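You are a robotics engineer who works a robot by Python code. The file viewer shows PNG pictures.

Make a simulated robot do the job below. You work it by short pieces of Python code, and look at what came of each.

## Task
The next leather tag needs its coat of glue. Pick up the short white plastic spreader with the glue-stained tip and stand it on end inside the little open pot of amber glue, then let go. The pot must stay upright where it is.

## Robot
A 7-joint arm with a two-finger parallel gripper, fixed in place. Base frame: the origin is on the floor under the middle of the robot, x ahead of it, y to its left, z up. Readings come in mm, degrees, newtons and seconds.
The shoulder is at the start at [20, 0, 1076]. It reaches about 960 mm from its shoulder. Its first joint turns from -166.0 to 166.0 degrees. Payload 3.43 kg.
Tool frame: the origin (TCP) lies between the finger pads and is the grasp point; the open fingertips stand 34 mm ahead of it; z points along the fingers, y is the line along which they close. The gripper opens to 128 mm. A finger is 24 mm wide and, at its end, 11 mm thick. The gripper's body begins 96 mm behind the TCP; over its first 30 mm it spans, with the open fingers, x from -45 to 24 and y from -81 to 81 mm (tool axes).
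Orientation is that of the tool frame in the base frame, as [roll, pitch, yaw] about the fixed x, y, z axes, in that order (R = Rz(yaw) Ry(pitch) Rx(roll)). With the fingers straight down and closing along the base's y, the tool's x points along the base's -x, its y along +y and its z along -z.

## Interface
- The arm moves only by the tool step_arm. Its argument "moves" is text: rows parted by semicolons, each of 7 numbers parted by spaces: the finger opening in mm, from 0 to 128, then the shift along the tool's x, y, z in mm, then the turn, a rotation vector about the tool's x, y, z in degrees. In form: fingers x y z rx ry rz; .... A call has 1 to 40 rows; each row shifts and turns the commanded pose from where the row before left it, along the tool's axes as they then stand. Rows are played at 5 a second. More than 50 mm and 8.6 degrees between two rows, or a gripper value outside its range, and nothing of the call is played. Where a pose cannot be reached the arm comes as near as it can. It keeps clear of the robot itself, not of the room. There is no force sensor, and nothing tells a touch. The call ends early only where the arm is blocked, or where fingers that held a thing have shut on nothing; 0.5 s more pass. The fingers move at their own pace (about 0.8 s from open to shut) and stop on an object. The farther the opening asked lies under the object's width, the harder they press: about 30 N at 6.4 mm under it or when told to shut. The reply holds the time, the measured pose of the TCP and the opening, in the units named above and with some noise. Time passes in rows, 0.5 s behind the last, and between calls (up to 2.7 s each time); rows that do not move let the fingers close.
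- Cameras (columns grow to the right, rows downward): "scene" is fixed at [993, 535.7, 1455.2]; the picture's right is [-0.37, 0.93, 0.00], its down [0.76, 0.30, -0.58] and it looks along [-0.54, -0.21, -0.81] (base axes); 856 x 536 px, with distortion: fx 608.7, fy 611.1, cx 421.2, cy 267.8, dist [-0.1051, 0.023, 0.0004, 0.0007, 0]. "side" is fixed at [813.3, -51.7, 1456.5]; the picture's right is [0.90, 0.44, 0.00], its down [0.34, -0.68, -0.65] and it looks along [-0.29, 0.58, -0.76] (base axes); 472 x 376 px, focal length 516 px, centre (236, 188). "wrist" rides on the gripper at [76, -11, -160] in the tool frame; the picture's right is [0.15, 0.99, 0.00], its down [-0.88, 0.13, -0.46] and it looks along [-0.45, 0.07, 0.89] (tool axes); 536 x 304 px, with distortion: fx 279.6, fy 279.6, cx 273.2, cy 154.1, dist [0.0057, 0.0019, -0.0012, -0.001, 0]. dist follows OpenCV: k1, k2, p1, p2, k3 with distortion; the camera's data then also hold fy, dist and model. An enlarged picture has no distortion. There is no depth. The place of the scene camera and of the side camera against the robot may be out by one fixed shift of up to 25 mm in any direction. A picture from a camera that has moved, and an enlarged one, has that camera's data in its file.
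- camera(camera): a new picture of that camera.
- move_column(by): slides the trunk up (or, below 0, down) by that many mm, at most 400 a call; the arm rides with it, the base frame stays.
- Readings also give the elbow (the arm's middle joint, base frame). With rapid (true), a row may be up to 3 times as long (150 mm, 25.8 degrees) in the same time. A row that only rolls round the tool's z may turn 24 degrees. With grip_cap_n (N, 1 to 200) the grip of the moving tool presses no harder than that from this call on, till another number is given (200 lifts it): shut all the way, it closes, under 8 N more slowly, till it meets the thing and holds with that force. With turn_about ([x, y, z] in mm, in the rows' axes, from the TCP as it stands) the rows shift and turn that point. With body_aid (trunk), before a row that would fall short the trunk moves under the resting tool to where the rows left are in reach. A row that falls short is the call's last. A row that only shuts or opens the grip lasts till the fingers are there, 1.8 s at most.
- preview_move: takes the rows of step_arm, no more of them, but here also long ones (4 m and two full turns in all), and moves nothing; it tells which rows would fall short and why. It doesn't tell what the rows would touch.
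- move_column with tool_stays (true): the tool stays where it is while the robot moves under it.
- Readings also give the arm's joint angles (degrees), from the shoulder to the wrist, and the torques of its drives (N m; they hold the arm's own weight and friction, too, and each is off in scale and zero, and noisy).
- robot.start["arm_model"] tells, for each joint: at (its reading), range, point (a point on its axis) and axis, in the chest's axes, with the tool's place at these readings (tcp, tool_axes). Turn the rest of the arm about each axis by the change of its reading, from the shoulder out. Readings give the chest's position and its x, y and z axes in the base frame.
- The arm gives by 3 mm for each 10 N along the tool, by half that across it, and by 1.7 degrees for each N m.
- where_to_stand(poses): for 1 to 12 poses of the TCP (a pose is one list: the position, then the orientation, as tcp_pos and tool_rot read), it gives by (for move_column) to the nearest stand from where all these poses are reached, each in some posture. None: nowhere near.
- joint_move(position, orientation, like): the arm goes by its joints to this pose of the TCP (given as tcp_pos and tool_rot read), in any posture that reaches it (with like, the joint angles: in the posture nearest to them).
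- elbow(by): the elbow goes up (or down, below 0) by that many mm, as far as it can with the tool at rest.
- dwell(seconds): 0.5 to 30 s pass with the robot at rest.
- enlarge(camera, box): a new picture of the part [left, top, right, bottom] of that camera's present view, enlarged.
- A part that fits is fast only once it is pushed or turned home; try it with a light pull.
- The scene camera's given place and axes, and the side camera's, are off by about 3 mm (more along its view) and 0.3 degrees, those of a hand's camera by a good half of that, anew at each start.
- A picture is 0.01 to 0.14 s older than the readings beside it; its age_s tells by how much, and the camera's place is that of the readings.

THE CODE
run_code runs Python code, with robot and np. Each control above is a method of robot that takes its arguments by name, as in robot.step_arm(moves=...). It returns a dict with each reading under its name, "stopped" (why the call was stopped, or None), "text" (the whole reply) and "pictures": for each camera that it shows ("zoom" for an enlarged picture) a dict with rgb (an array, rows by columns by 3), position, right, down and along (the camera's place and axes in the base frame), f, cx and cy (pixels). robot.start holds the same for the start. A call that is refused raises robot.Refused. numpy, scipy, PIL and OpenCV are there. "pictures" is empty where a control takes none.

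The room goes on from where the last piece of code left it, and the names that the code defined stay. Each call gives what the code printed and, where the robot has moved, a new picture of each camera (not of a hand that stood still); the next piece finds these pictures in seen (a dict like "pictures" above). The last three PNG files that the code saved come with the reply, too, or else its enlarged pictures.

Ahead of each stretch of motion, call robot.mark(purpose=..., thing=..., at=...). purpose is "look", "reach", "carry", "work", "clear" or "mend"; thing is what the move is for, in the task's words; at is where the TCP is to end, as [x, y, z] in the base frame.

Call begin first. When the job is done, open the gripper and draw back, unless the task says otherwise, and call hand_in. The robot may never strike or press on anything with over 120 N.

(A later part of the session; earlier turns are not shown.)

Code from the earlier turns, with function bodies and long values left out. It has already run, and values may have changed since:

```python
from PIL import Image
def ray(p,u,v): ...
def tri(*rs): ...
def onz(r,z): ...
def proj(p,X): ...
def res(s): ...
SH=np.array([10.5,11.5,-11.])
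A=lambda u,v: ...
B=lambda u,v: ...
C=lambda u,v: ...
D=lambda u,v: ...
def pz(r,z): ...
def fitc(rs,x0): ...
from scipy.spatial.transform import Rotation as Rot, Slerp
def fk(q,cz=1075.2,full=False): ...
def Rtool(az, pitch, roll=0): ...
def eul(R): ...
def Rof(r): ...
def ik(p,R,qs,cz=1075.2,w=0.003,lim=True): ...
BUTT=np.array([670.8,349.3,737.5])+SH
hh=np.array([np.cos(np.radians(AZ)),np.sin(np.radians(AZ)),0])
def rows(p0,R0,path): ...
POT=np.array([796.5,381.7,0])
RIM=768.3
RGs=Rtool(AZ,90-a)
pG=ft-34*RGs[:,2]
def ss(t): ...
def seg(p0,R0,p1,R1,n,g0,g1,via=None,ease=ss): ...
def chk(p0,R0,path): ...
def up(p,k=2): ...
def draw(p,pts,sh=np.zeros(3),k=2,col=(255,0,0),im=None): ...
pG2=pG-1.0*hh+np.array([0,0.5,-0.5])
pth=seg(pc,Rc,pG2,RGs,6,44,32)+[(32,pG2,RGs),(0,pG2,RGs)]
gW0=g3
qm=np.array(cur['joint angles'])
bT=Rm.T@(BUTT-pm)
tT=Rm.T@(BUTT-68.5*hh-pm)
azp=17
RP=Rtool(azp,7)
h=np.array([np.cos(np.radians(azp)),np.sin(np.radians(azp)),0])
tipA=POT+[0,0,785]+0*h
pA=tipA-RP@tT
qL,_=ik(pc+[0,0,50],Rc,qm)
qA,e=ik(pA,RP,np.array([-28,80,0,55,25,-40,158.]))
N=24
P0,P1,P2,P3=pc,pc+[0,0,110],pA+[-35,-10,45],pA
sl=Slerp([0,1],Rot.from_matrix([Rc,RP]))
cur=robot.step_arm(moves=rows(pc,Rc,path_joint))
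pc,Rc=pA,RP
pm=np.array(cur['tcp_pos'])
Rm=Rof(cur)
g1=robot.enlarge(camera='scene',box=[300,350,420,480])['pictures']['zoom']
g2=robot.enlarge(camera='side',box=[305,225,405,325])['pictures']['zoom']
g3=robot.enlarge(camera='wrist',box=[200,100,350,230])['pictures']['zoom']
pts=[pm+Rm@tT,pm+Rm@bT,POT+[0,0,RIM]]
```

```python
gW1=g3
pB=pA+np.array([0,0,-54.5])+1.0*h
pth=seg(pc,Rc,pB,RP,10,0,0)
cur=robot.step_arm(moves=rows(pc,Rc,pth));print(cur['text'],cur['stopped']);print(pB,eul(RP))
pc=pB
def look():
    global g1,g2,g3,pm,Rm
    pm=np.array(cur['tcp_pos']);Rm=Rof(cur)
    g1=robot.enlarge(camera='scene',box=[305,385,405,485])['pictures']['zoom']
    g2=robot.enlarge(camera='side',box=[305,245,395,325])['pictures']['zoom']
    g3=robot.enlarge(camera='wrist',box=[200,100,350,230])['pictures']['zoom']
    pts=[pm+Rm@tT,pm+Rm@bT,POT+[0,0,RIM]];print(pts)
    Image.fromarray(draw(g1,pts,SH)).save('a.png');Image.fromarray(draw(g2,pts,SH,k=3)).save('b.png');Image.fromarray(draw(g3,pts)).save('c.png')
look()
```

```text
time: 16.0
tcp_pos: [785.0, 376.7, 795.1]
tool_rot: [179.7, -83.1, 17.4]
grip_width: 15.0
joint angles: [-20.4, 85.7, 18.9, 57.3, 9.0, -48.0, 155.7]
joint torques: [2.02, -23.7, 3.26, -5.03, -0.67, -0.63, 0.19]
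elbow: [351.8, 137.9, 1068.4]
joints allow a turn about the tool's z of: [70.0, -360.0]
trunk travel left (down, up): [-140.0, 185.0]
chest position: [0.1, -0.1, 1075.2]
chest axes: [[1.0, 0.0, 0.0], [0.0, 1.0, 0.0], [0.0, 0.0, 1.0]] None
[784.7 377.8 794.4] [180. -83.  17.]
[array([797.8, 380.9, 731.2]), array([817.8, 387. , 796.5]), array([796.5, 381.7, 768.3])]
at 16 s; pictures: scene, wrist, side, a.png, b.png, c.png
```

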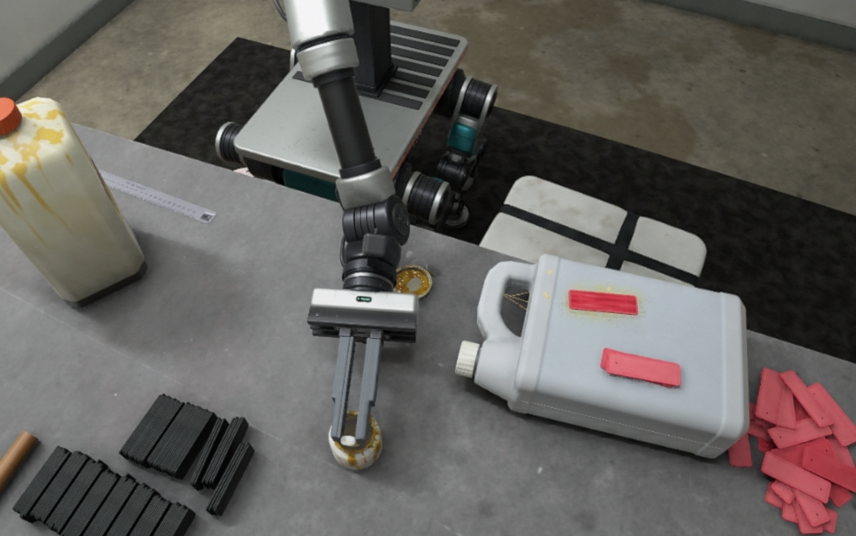

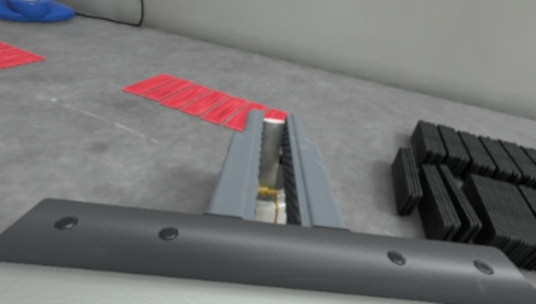

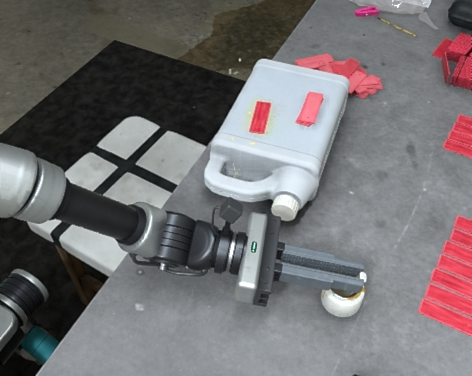

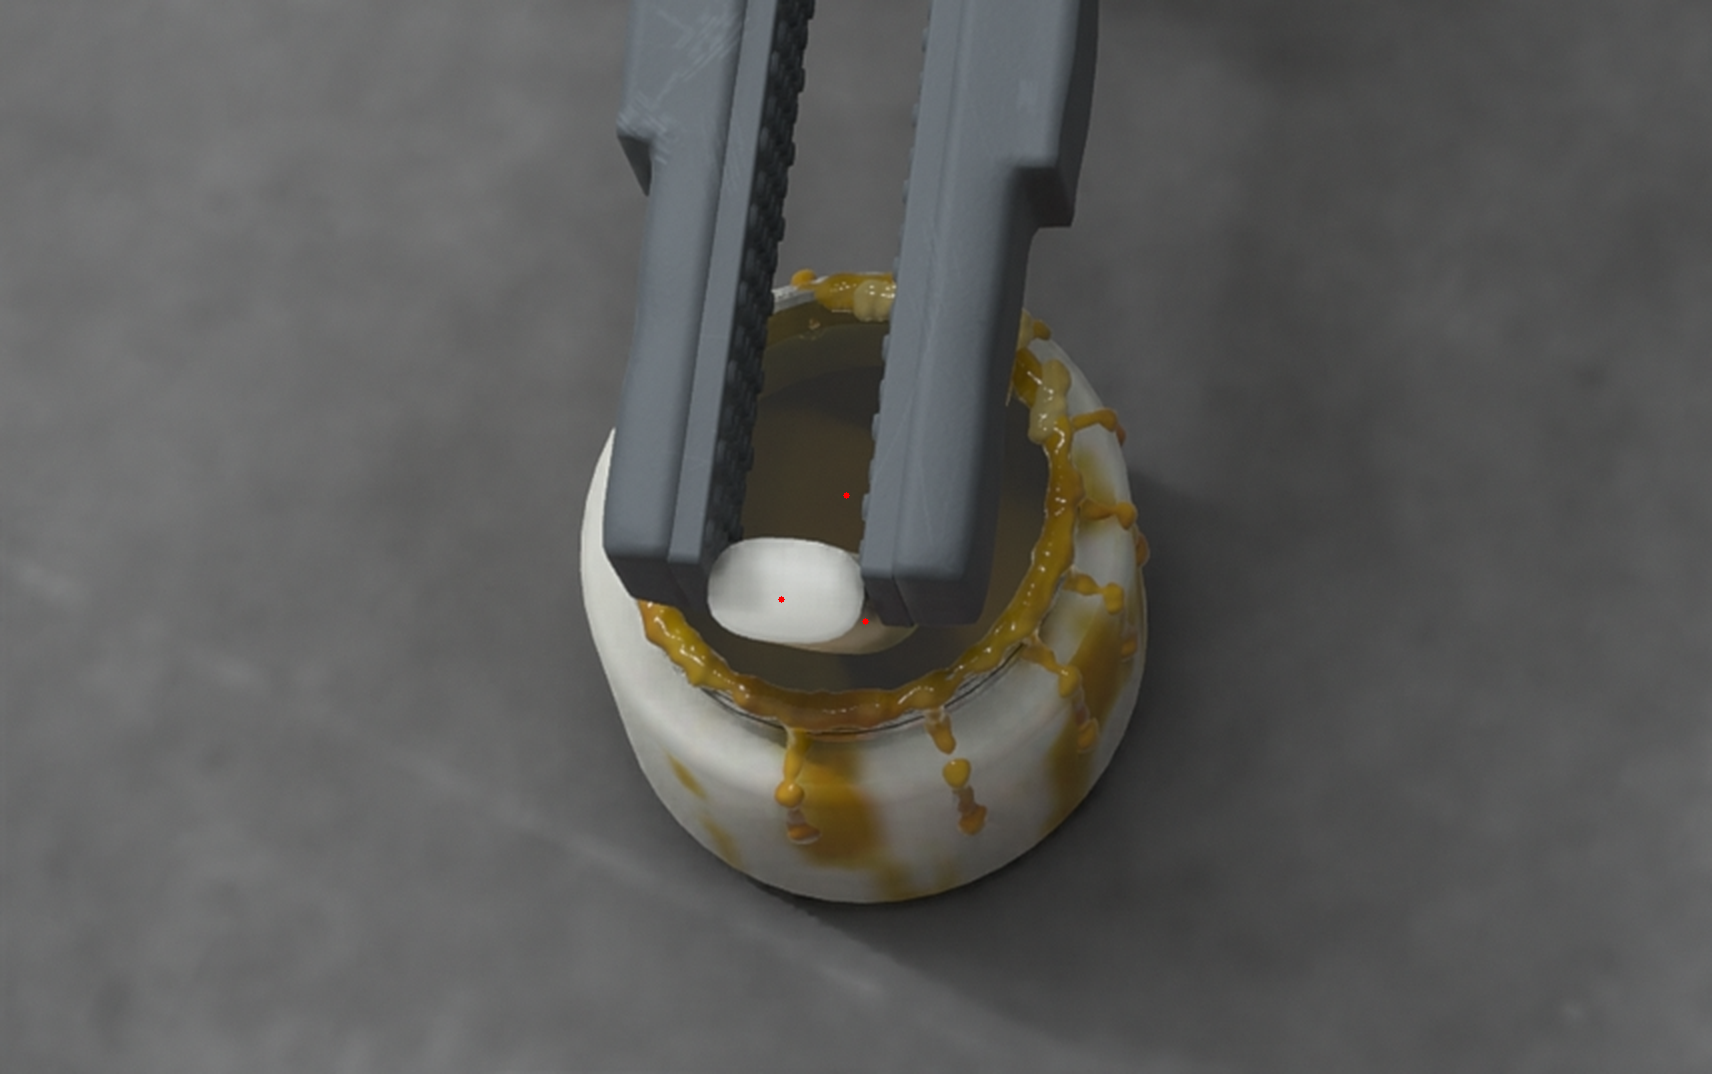

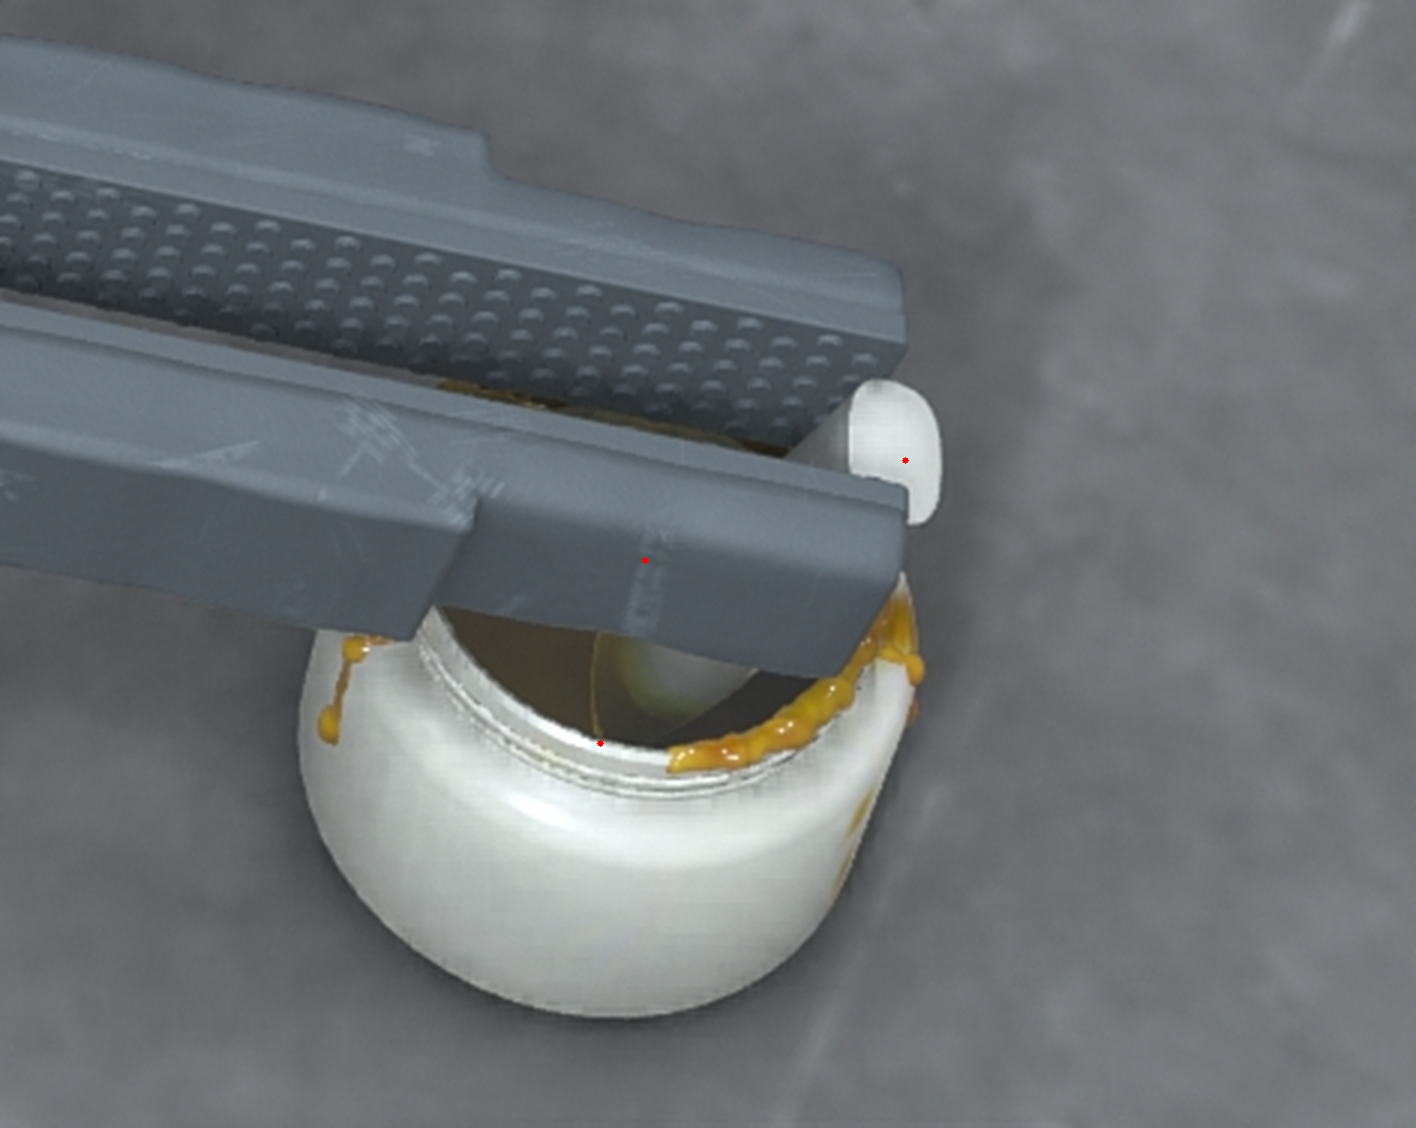

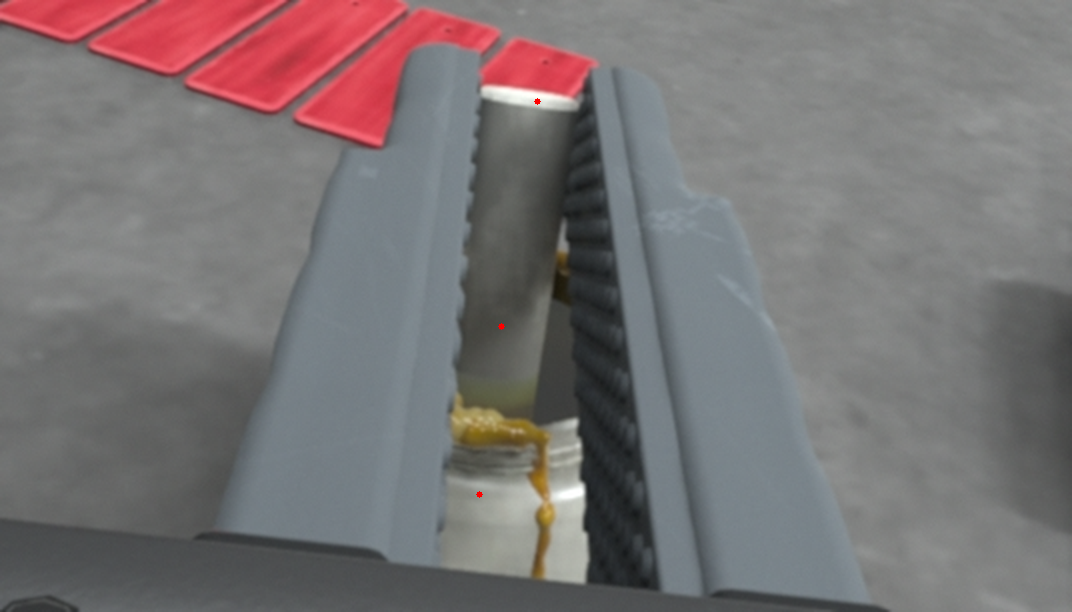

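```python
b=tri(ray(g1,786/2,591/2),ray(g2,895/3,452/3));print(b[0]+SH,b[1], b[0]+SH+Rm@(tT-bT))
print('finger low corner',pm+Rm@np.array([-11,0,34]),pm+Rm@np.array([-12,0,-10]))
k1=robot.enlarge(camera='side',box=[322,272,368,306])['pictures']['zoom']
k2=robot.enlarge(camera='scene',box=[330,415,385,460])['pictures']['zoom']
gm=lambda im:(255*(im/255.)**0.55).astype(np.uint8)
Image.fromarray(gm(up(k1))).save('a.png');Image.fromarray(gm(k2['rgb'])).save('b.png')
Image.fromarray(np.hstack([up(x,4)[100:900,860:1260] for x in (gW0,gW1,g3)])).save('c.png')
```

```text
[816.7 387.2 796.6] [0.1, 0.1] [796.8 381.1 731.3]
finger low corner [816.  386.2 780.1] [774.1 373.4 784.4]
at 16 s; pictures: a.png, b.png, c.png
```

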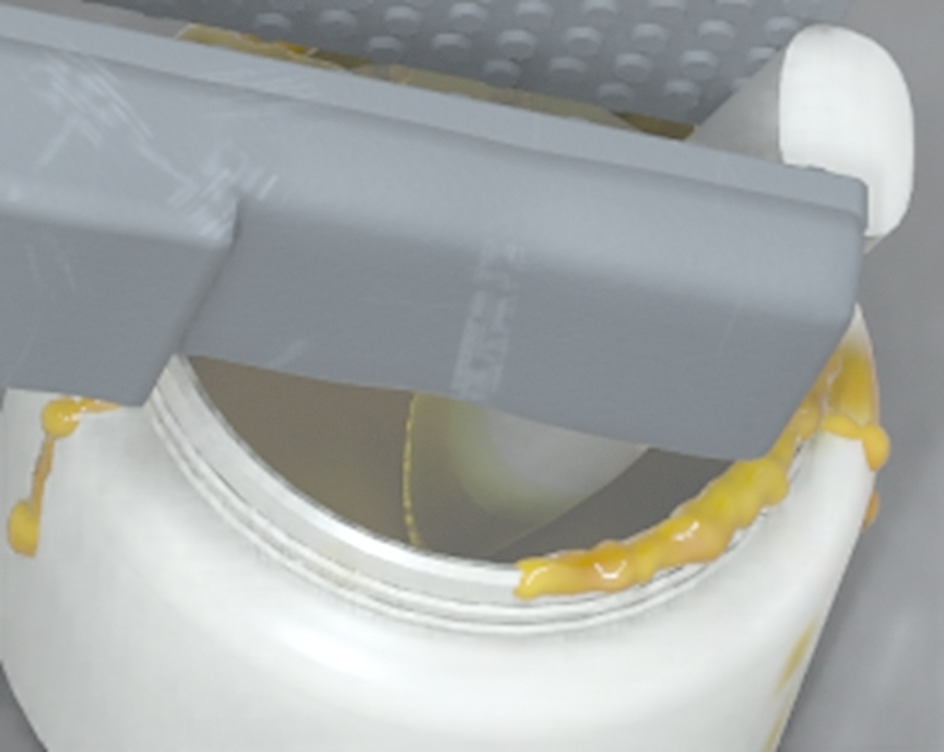

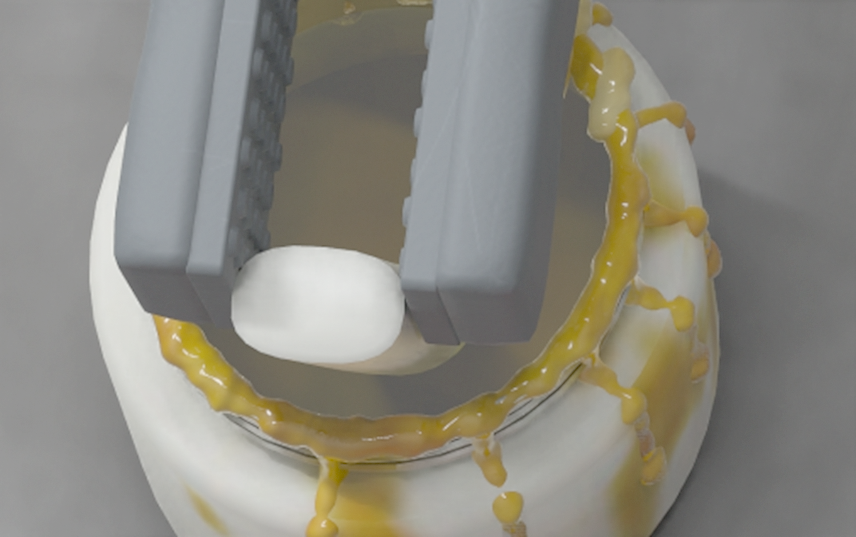

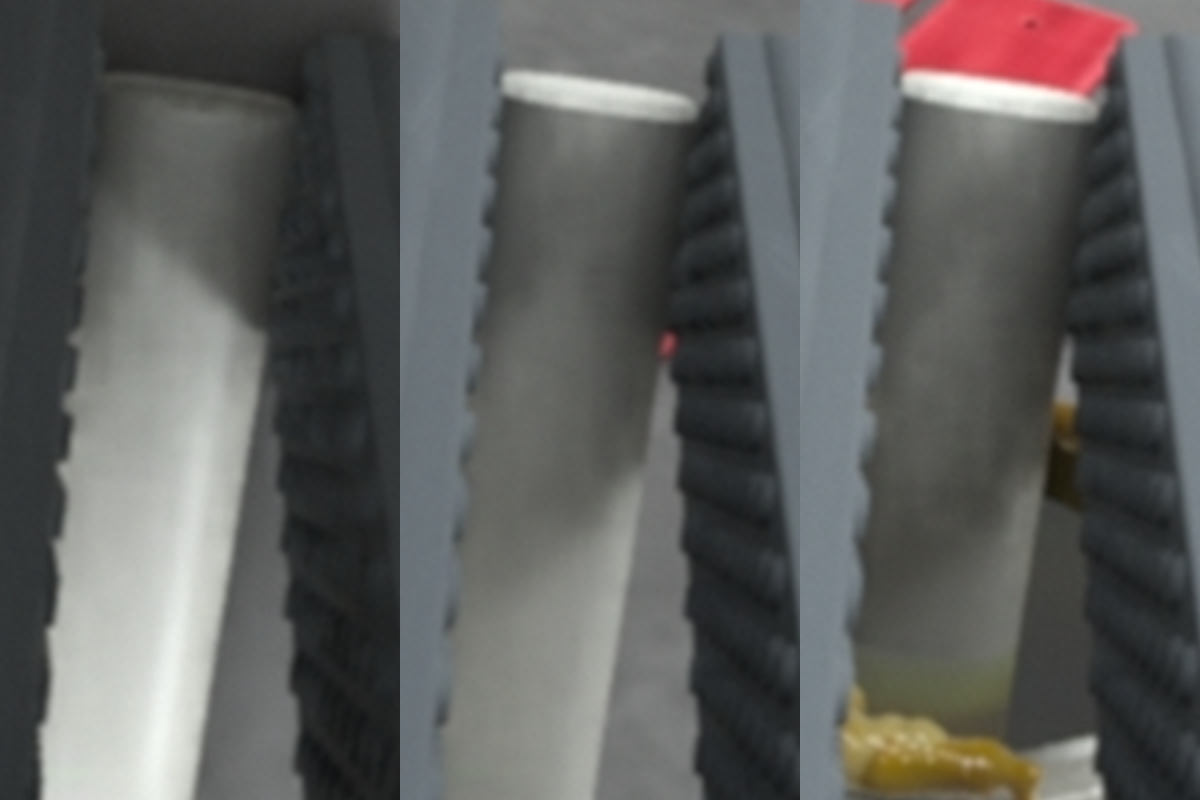

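```python
gW2=g3
pC=pB+np.array([0,0.4,-4.5])+0.5*h
pth=seg(pc,Rc,pC,RP,3,0,0)
cur=robot.step_arm(moves=rows(pc,Rc,pth));print(cur['text'],cur['stopped']);print(pC,eul(RP))
pc=pC
look()
Image.fromarray(np.hstack([up(x,4)[100:900,860:1260] for x in (gW1,gW2,g3)])).save('c.png')
```

```text
time: 17.0
tcp_pos: [786.1, 378.8, 791.6]
tool_rot: [179.7, -83.1, 17.4]
grip_width: 15.0
joint angles: [-20.6, 86.5, 18.9, 56.3, 9.0, -47.8, 155.6]
joint torques: [1.98, -23.65, 3.25, -5.26, -0.72, -0.75, 0.18]
elbow: [354.8, 138.9, 1061.9]
joints allow a turn about the tool's z of: [70.0, -360.0]
trunk travel left (down, up): [-140.0, 185.0]
chest position: [0.1, -0.1, 1075.2]
chest axes: [[1.0, 0.0, 0.0], [0.0, 1.0, 0.0], [0.0, 0.0, 1.0]] None
[785.2 378.3 789.9] [180. -83.  17.]
[array([798.9, 383. , 727.7]), array([818.9, 389.1, 793. ]), array([796.5, 381.7, 768.3])]
at 17 s; pictures: scene, wrist, side, a.png, b.png, c.png
```

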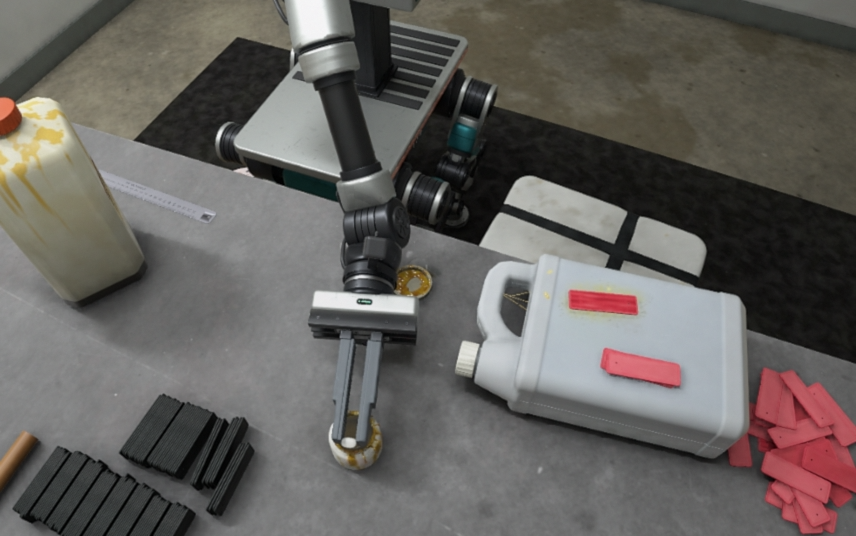

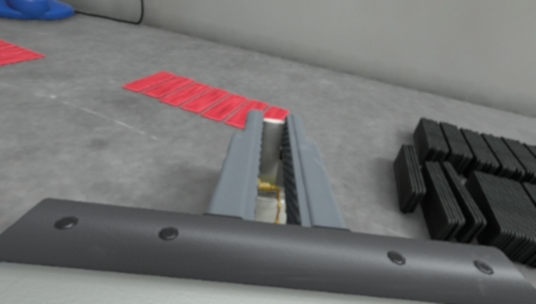

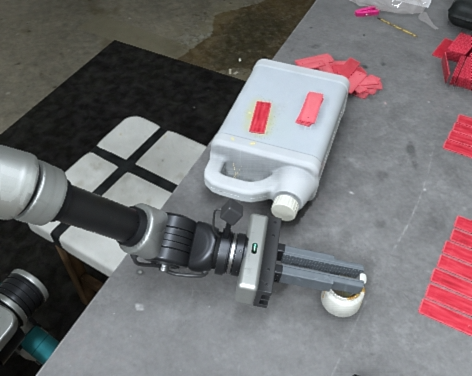

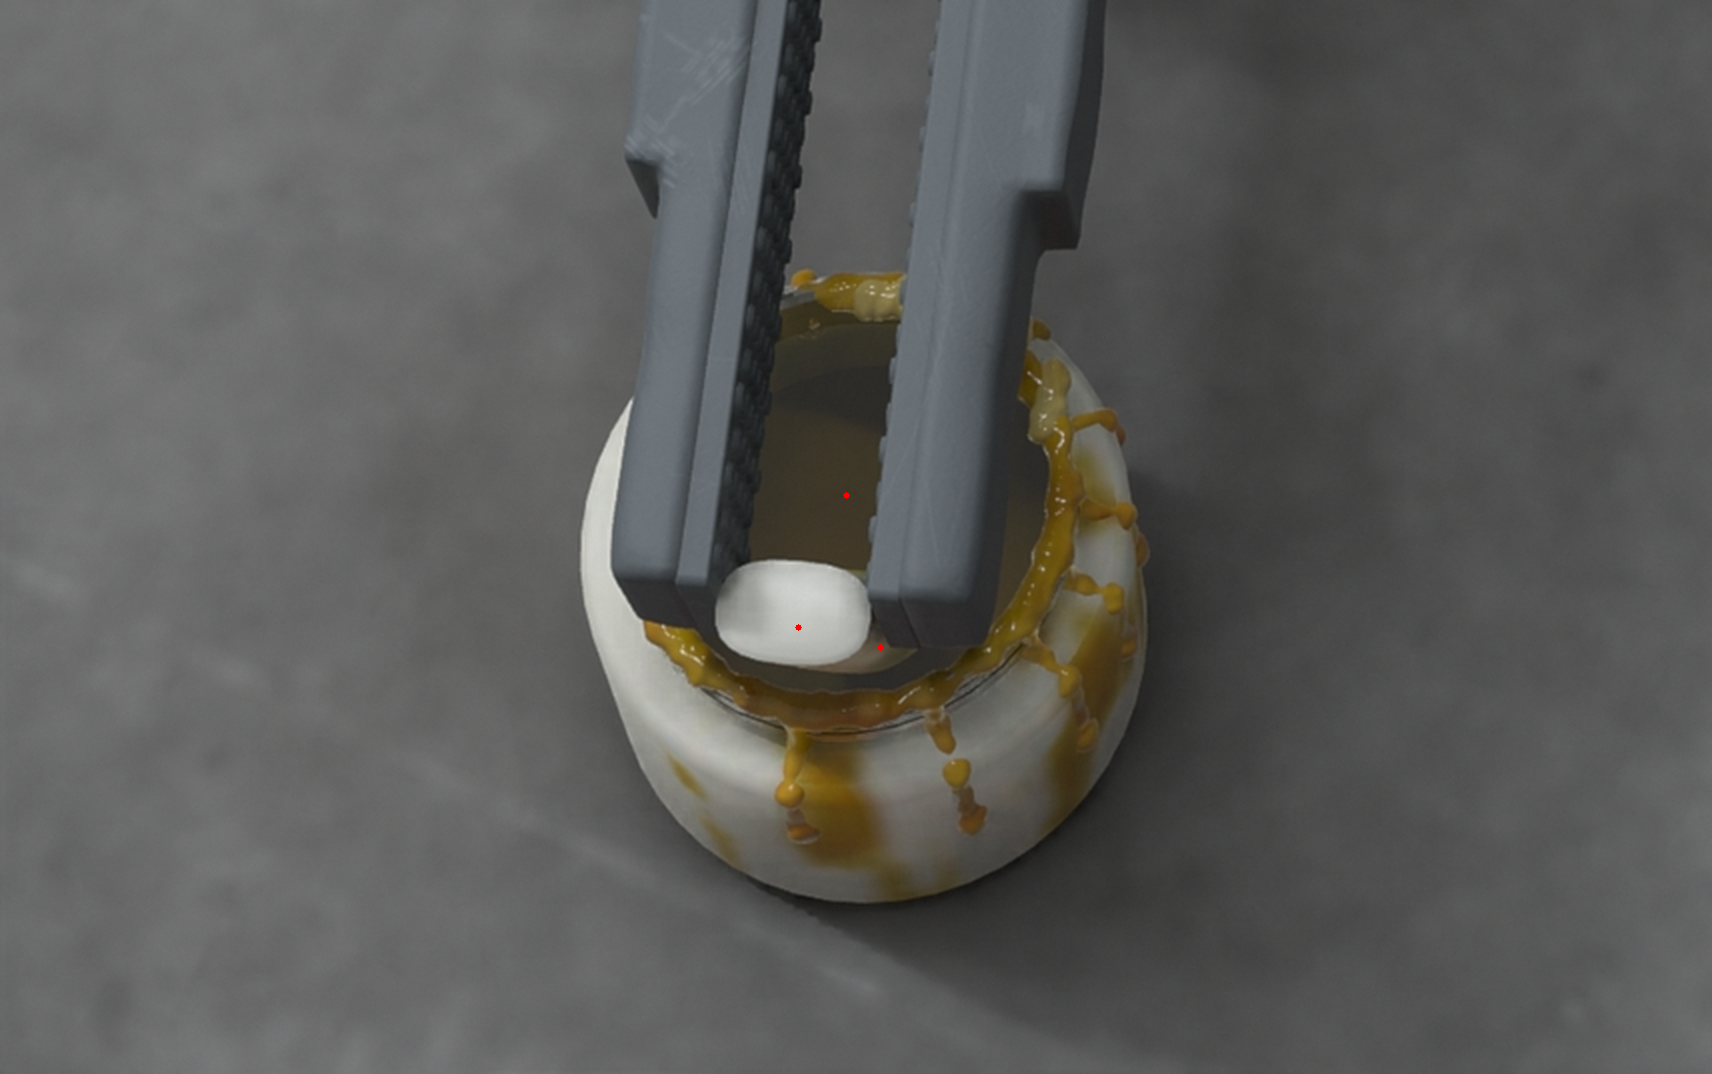

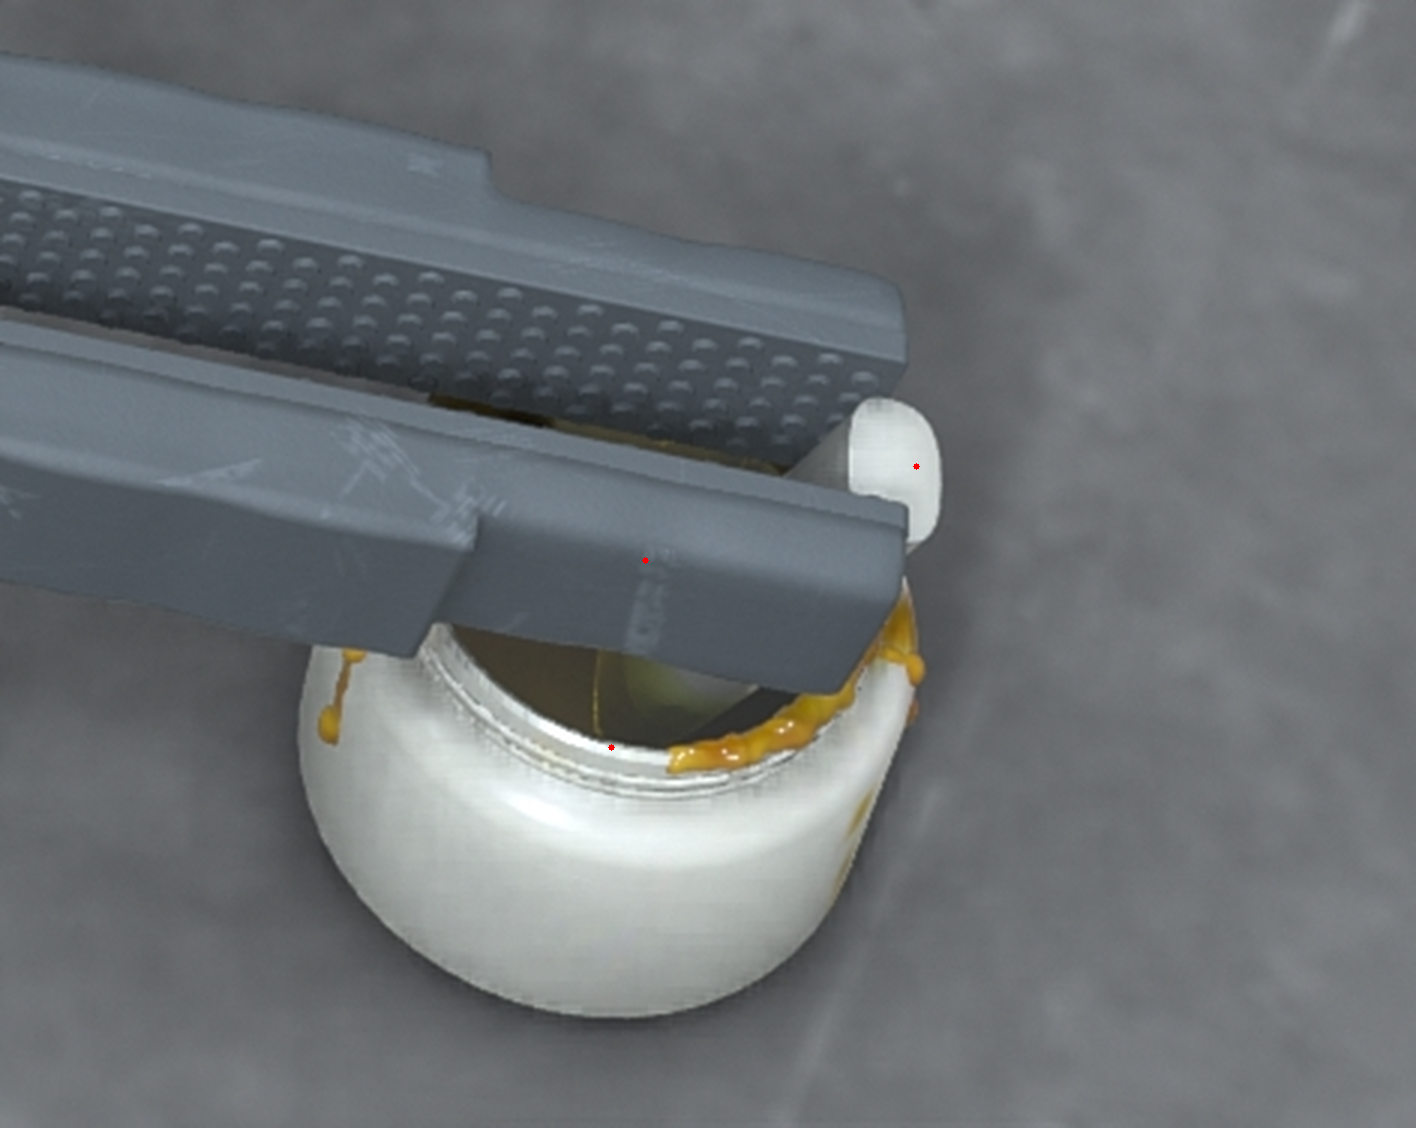

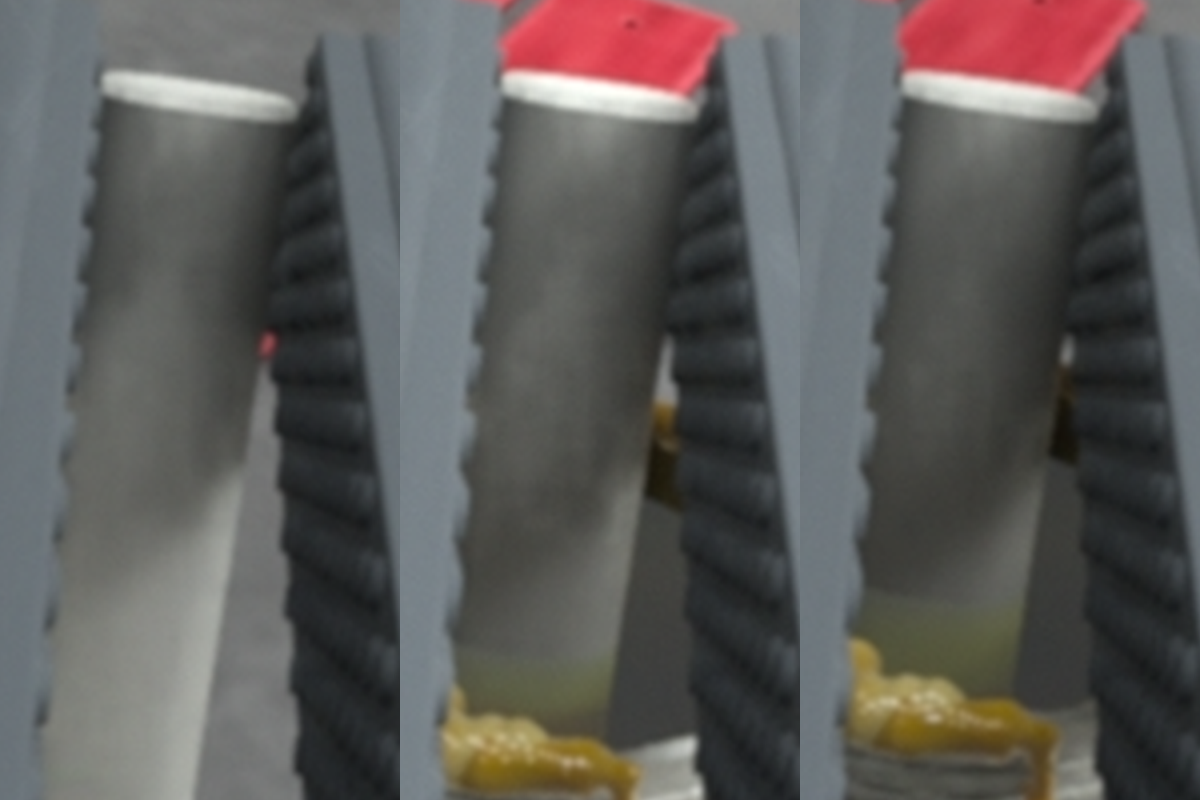

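```python
pD=pC-75*h+np.array([0,0,95.])
pth=[(19,pc,RP),(19,pc,RP),(24,pc,RP),(36,pc,RP),(44,pc,RP)]+seg(pc,RP,pD,RP,10,44,70,via=pc-25*h+np.array([0,0,55.]))
print(robot.preview_move(moves=rows(pc,Rc,pth))['text'])
robot.mark(purpose='clear',thing='white plastic spreader standing in the glue pot',at=[float(v) for v in pD])
cur=robot.step_arm(moves=rows(pc,Rc,pth));print(cur['text'],cur['stopped'])
pc=pD
g1=robot.enlarge(camera='scene',box=[305,385,405,485])['pictures']['zoom']
g2=robot.enlarge(camera='side',box=[305,245,395,325])['pictures']['zoom']
Image.fromarray(up(g1)).save('a.png');Image.fromarray(up(g2,3)).save('b.png')
```

```text
every row is in reach
time: 20.6
tcp_pos: [713.8, 356.0, 885.6]
tool_rot: [-179.9, -83.1, 17.4]
grip_width: 69.9
joint angles: [-16.9, 65.6, 20.9, 88.4, 12.0, -59.2, 155.7]
joint torques: [1.99, -22.13, 4.22, -3.97, -0.59, -0.73, 0.11]
elbow: [340.5, 112.6, 1193.0]
joints allow a turn about the tool's z of: [90.0, -360.0]
trunk travel left (down, up): [-140.0, 185.0]
chest position: [0.1, -0.1, 1074.7]
chest axes: [[1.0, 0.0, 0.0001], [0.0, 1.0, 0.0], [-0.0001, 0.0, 1.0]] None
at 21 s; pictures: scene, wrist, side, a.png, b.png
```

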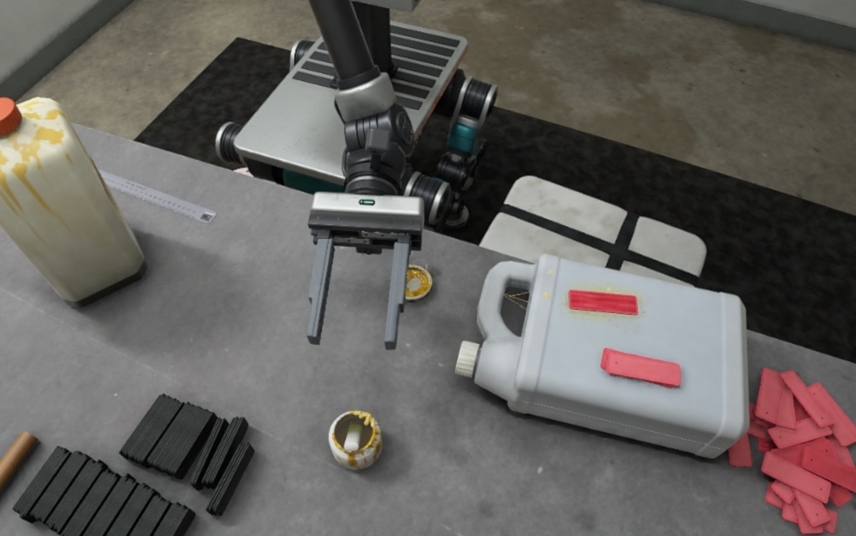

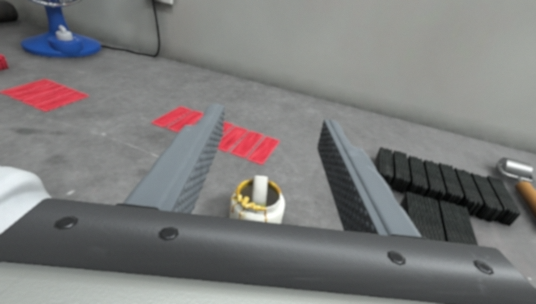

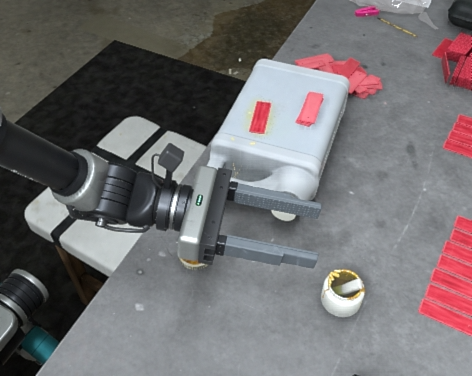

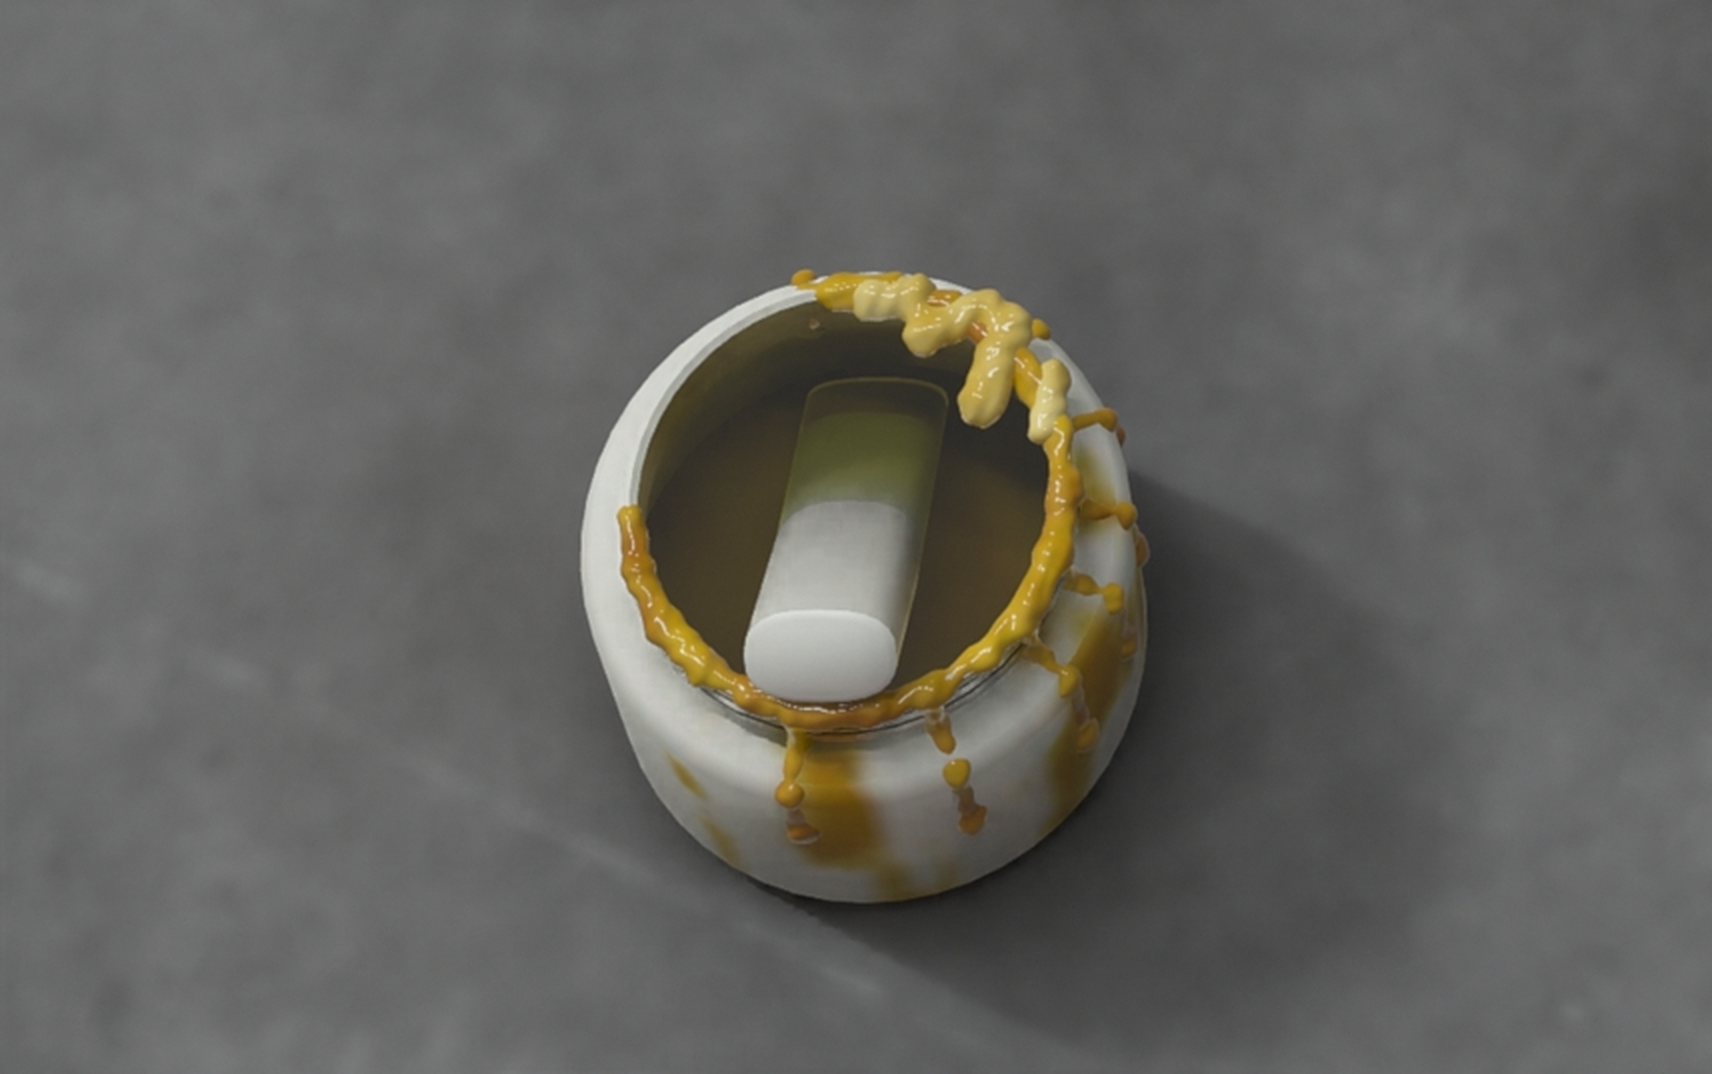

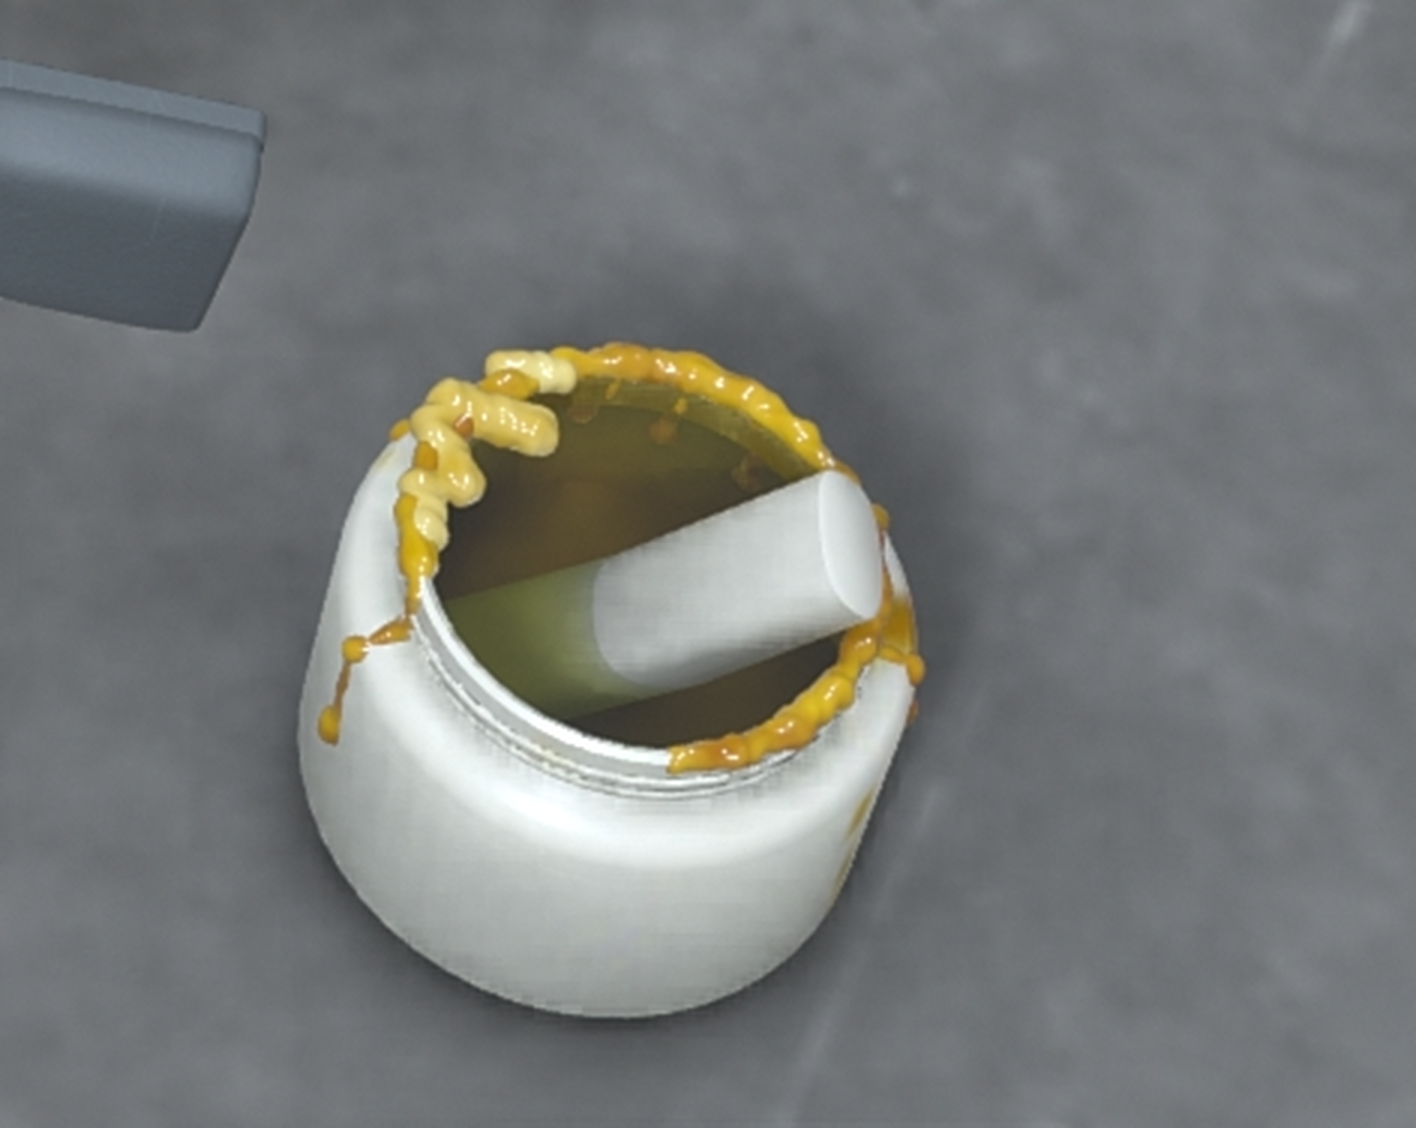

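```python
b=tri(ray(g1,820/2,656/2),ray(g2,851/3,545/3));print('butt',b[0]+SH,b[1])
t=tri(ray(g1,822/2,610/2),ray(g2,822/3,545/3));print('butt upper edge',t[0]+SH,t[1])
w=tri(ray(g1,855/2,501/2),ray(g2,594/3,612/3));print('waterline upper',w[0]+SH,w[1])
def nrm(p,a,b,k):
    n=np.cross(ray(p,a[0]/k,a[1]/k)[1],ray(p,b[0]/k,b[1]/k)[1]);return n/np.linalg.norm(n)
Ns=np.array([nrm(g1,(746,640),(808,395),2),nrm(g1,(897,665),(947,405),2),nrm(g2,(825,471),(450,602),3),nrm(g2,(868,619),(570,718),3)])
d=np.linalg.svd(Ns)[2][-1];d*=np.sign(d[2]);print(np.round(d*100),np.degrees(np.arccos(d[2])),np.degrees(np.arctan2(d[1],d[0])))
print('tip',b[0]+SH-68.5*d)
g3=robot.enlarge(camera='wrist',box=[215,165,305,230])['pictures']['zoom']
Image.fromarray(up(g3)).save('a.png')
```

```text
butt [815.6 388.4 775.3] [0.1, 0.1]
butt upper edge [812.2 386.6 776.6] [0.7, 0.7]
waterline upper [793.3 380.2 757. ] [0.1, 0.1]
[68. 27. 68.] 47.26316074958649 21.857396055639416
tip [768.9 369.7 728.8]
at 21 s; pictures: a.png
```

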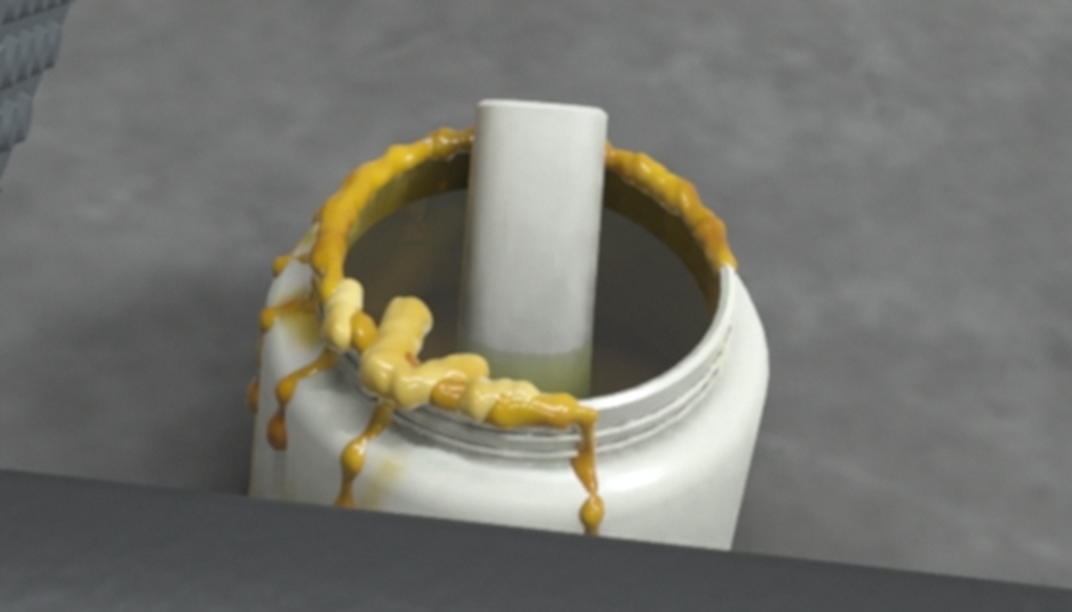

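```python
pm=np.array(cur['tcp_pos']);Rm=Rof(cur)
f1=robot.enlarge(camera='scene',box=[298,300,408,360])['pictures']['zoom']
f2=robot.enlarge(camera='side',box=[260,192,350,275])['pictures']['zoom']
tips=[pm+Rm@np.array([x,y,34]) for x in(-11,11) for y in(-35.5,35.5)]
Image.fromarray(draw(f1,tips,SH)).save('a.png');Image.fromarray(draw(f2,tips,SH,k=3)).save('b.png')
B2=b[0]+SH
def spr_pts(Bc,d,roll=0):
    w=np.cross([0,0,1.],d);w/=np.linalg.norm(w);w=Rot.from_rotvec(d*np.radians(roll)).apply(w);n=np.cross(d,w)
    th=np.linspace(0,2*np.pi,24,endpoint=False);e=2/2.6
    c=np.sign(np.cos(th))*abs(np.cos(th))**e*8;s=np.sign(np.sin(th))*abs(np.sin(th))**e*5.3
    return [Bc-l*d+x*w+y*n for l in (0,64) for x,y in zip(c,s)]
ring=[POT+[22.4*np.cos(t),22.4*np.sin(t),RIM] for t in np.linspace(0,2*np.pi,36)]
g1=robot.enlarge(camera='scene',box=[305,385,405,485])['pictures']['zoom']
g2=robot.enlarge(camera='side',box=[305,245,395,325])['pictures']['zoom']
i1=draw(g1,ring,SH,col=(0,0,255),im=draw(g1,spr_pts(B2,d),SH))[230:930,550:1200]
i2=draw(g2,ring,SH,k=3,col=(0,0,255),im=draw(g2,spr_pts(B2,d),SH,k=3))[300:1000,290:960]
Image.fromarray(np.hstack([i1,i2])).save('c.png')
print('bead',tri(ray(g1,628/2,515/2),ray(g2,680/3,756/3))[0]+SH)
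```

```text
bead [807.3 360.7 769. ]
at 21 s; pictures: a.png, b.png, c.png
```

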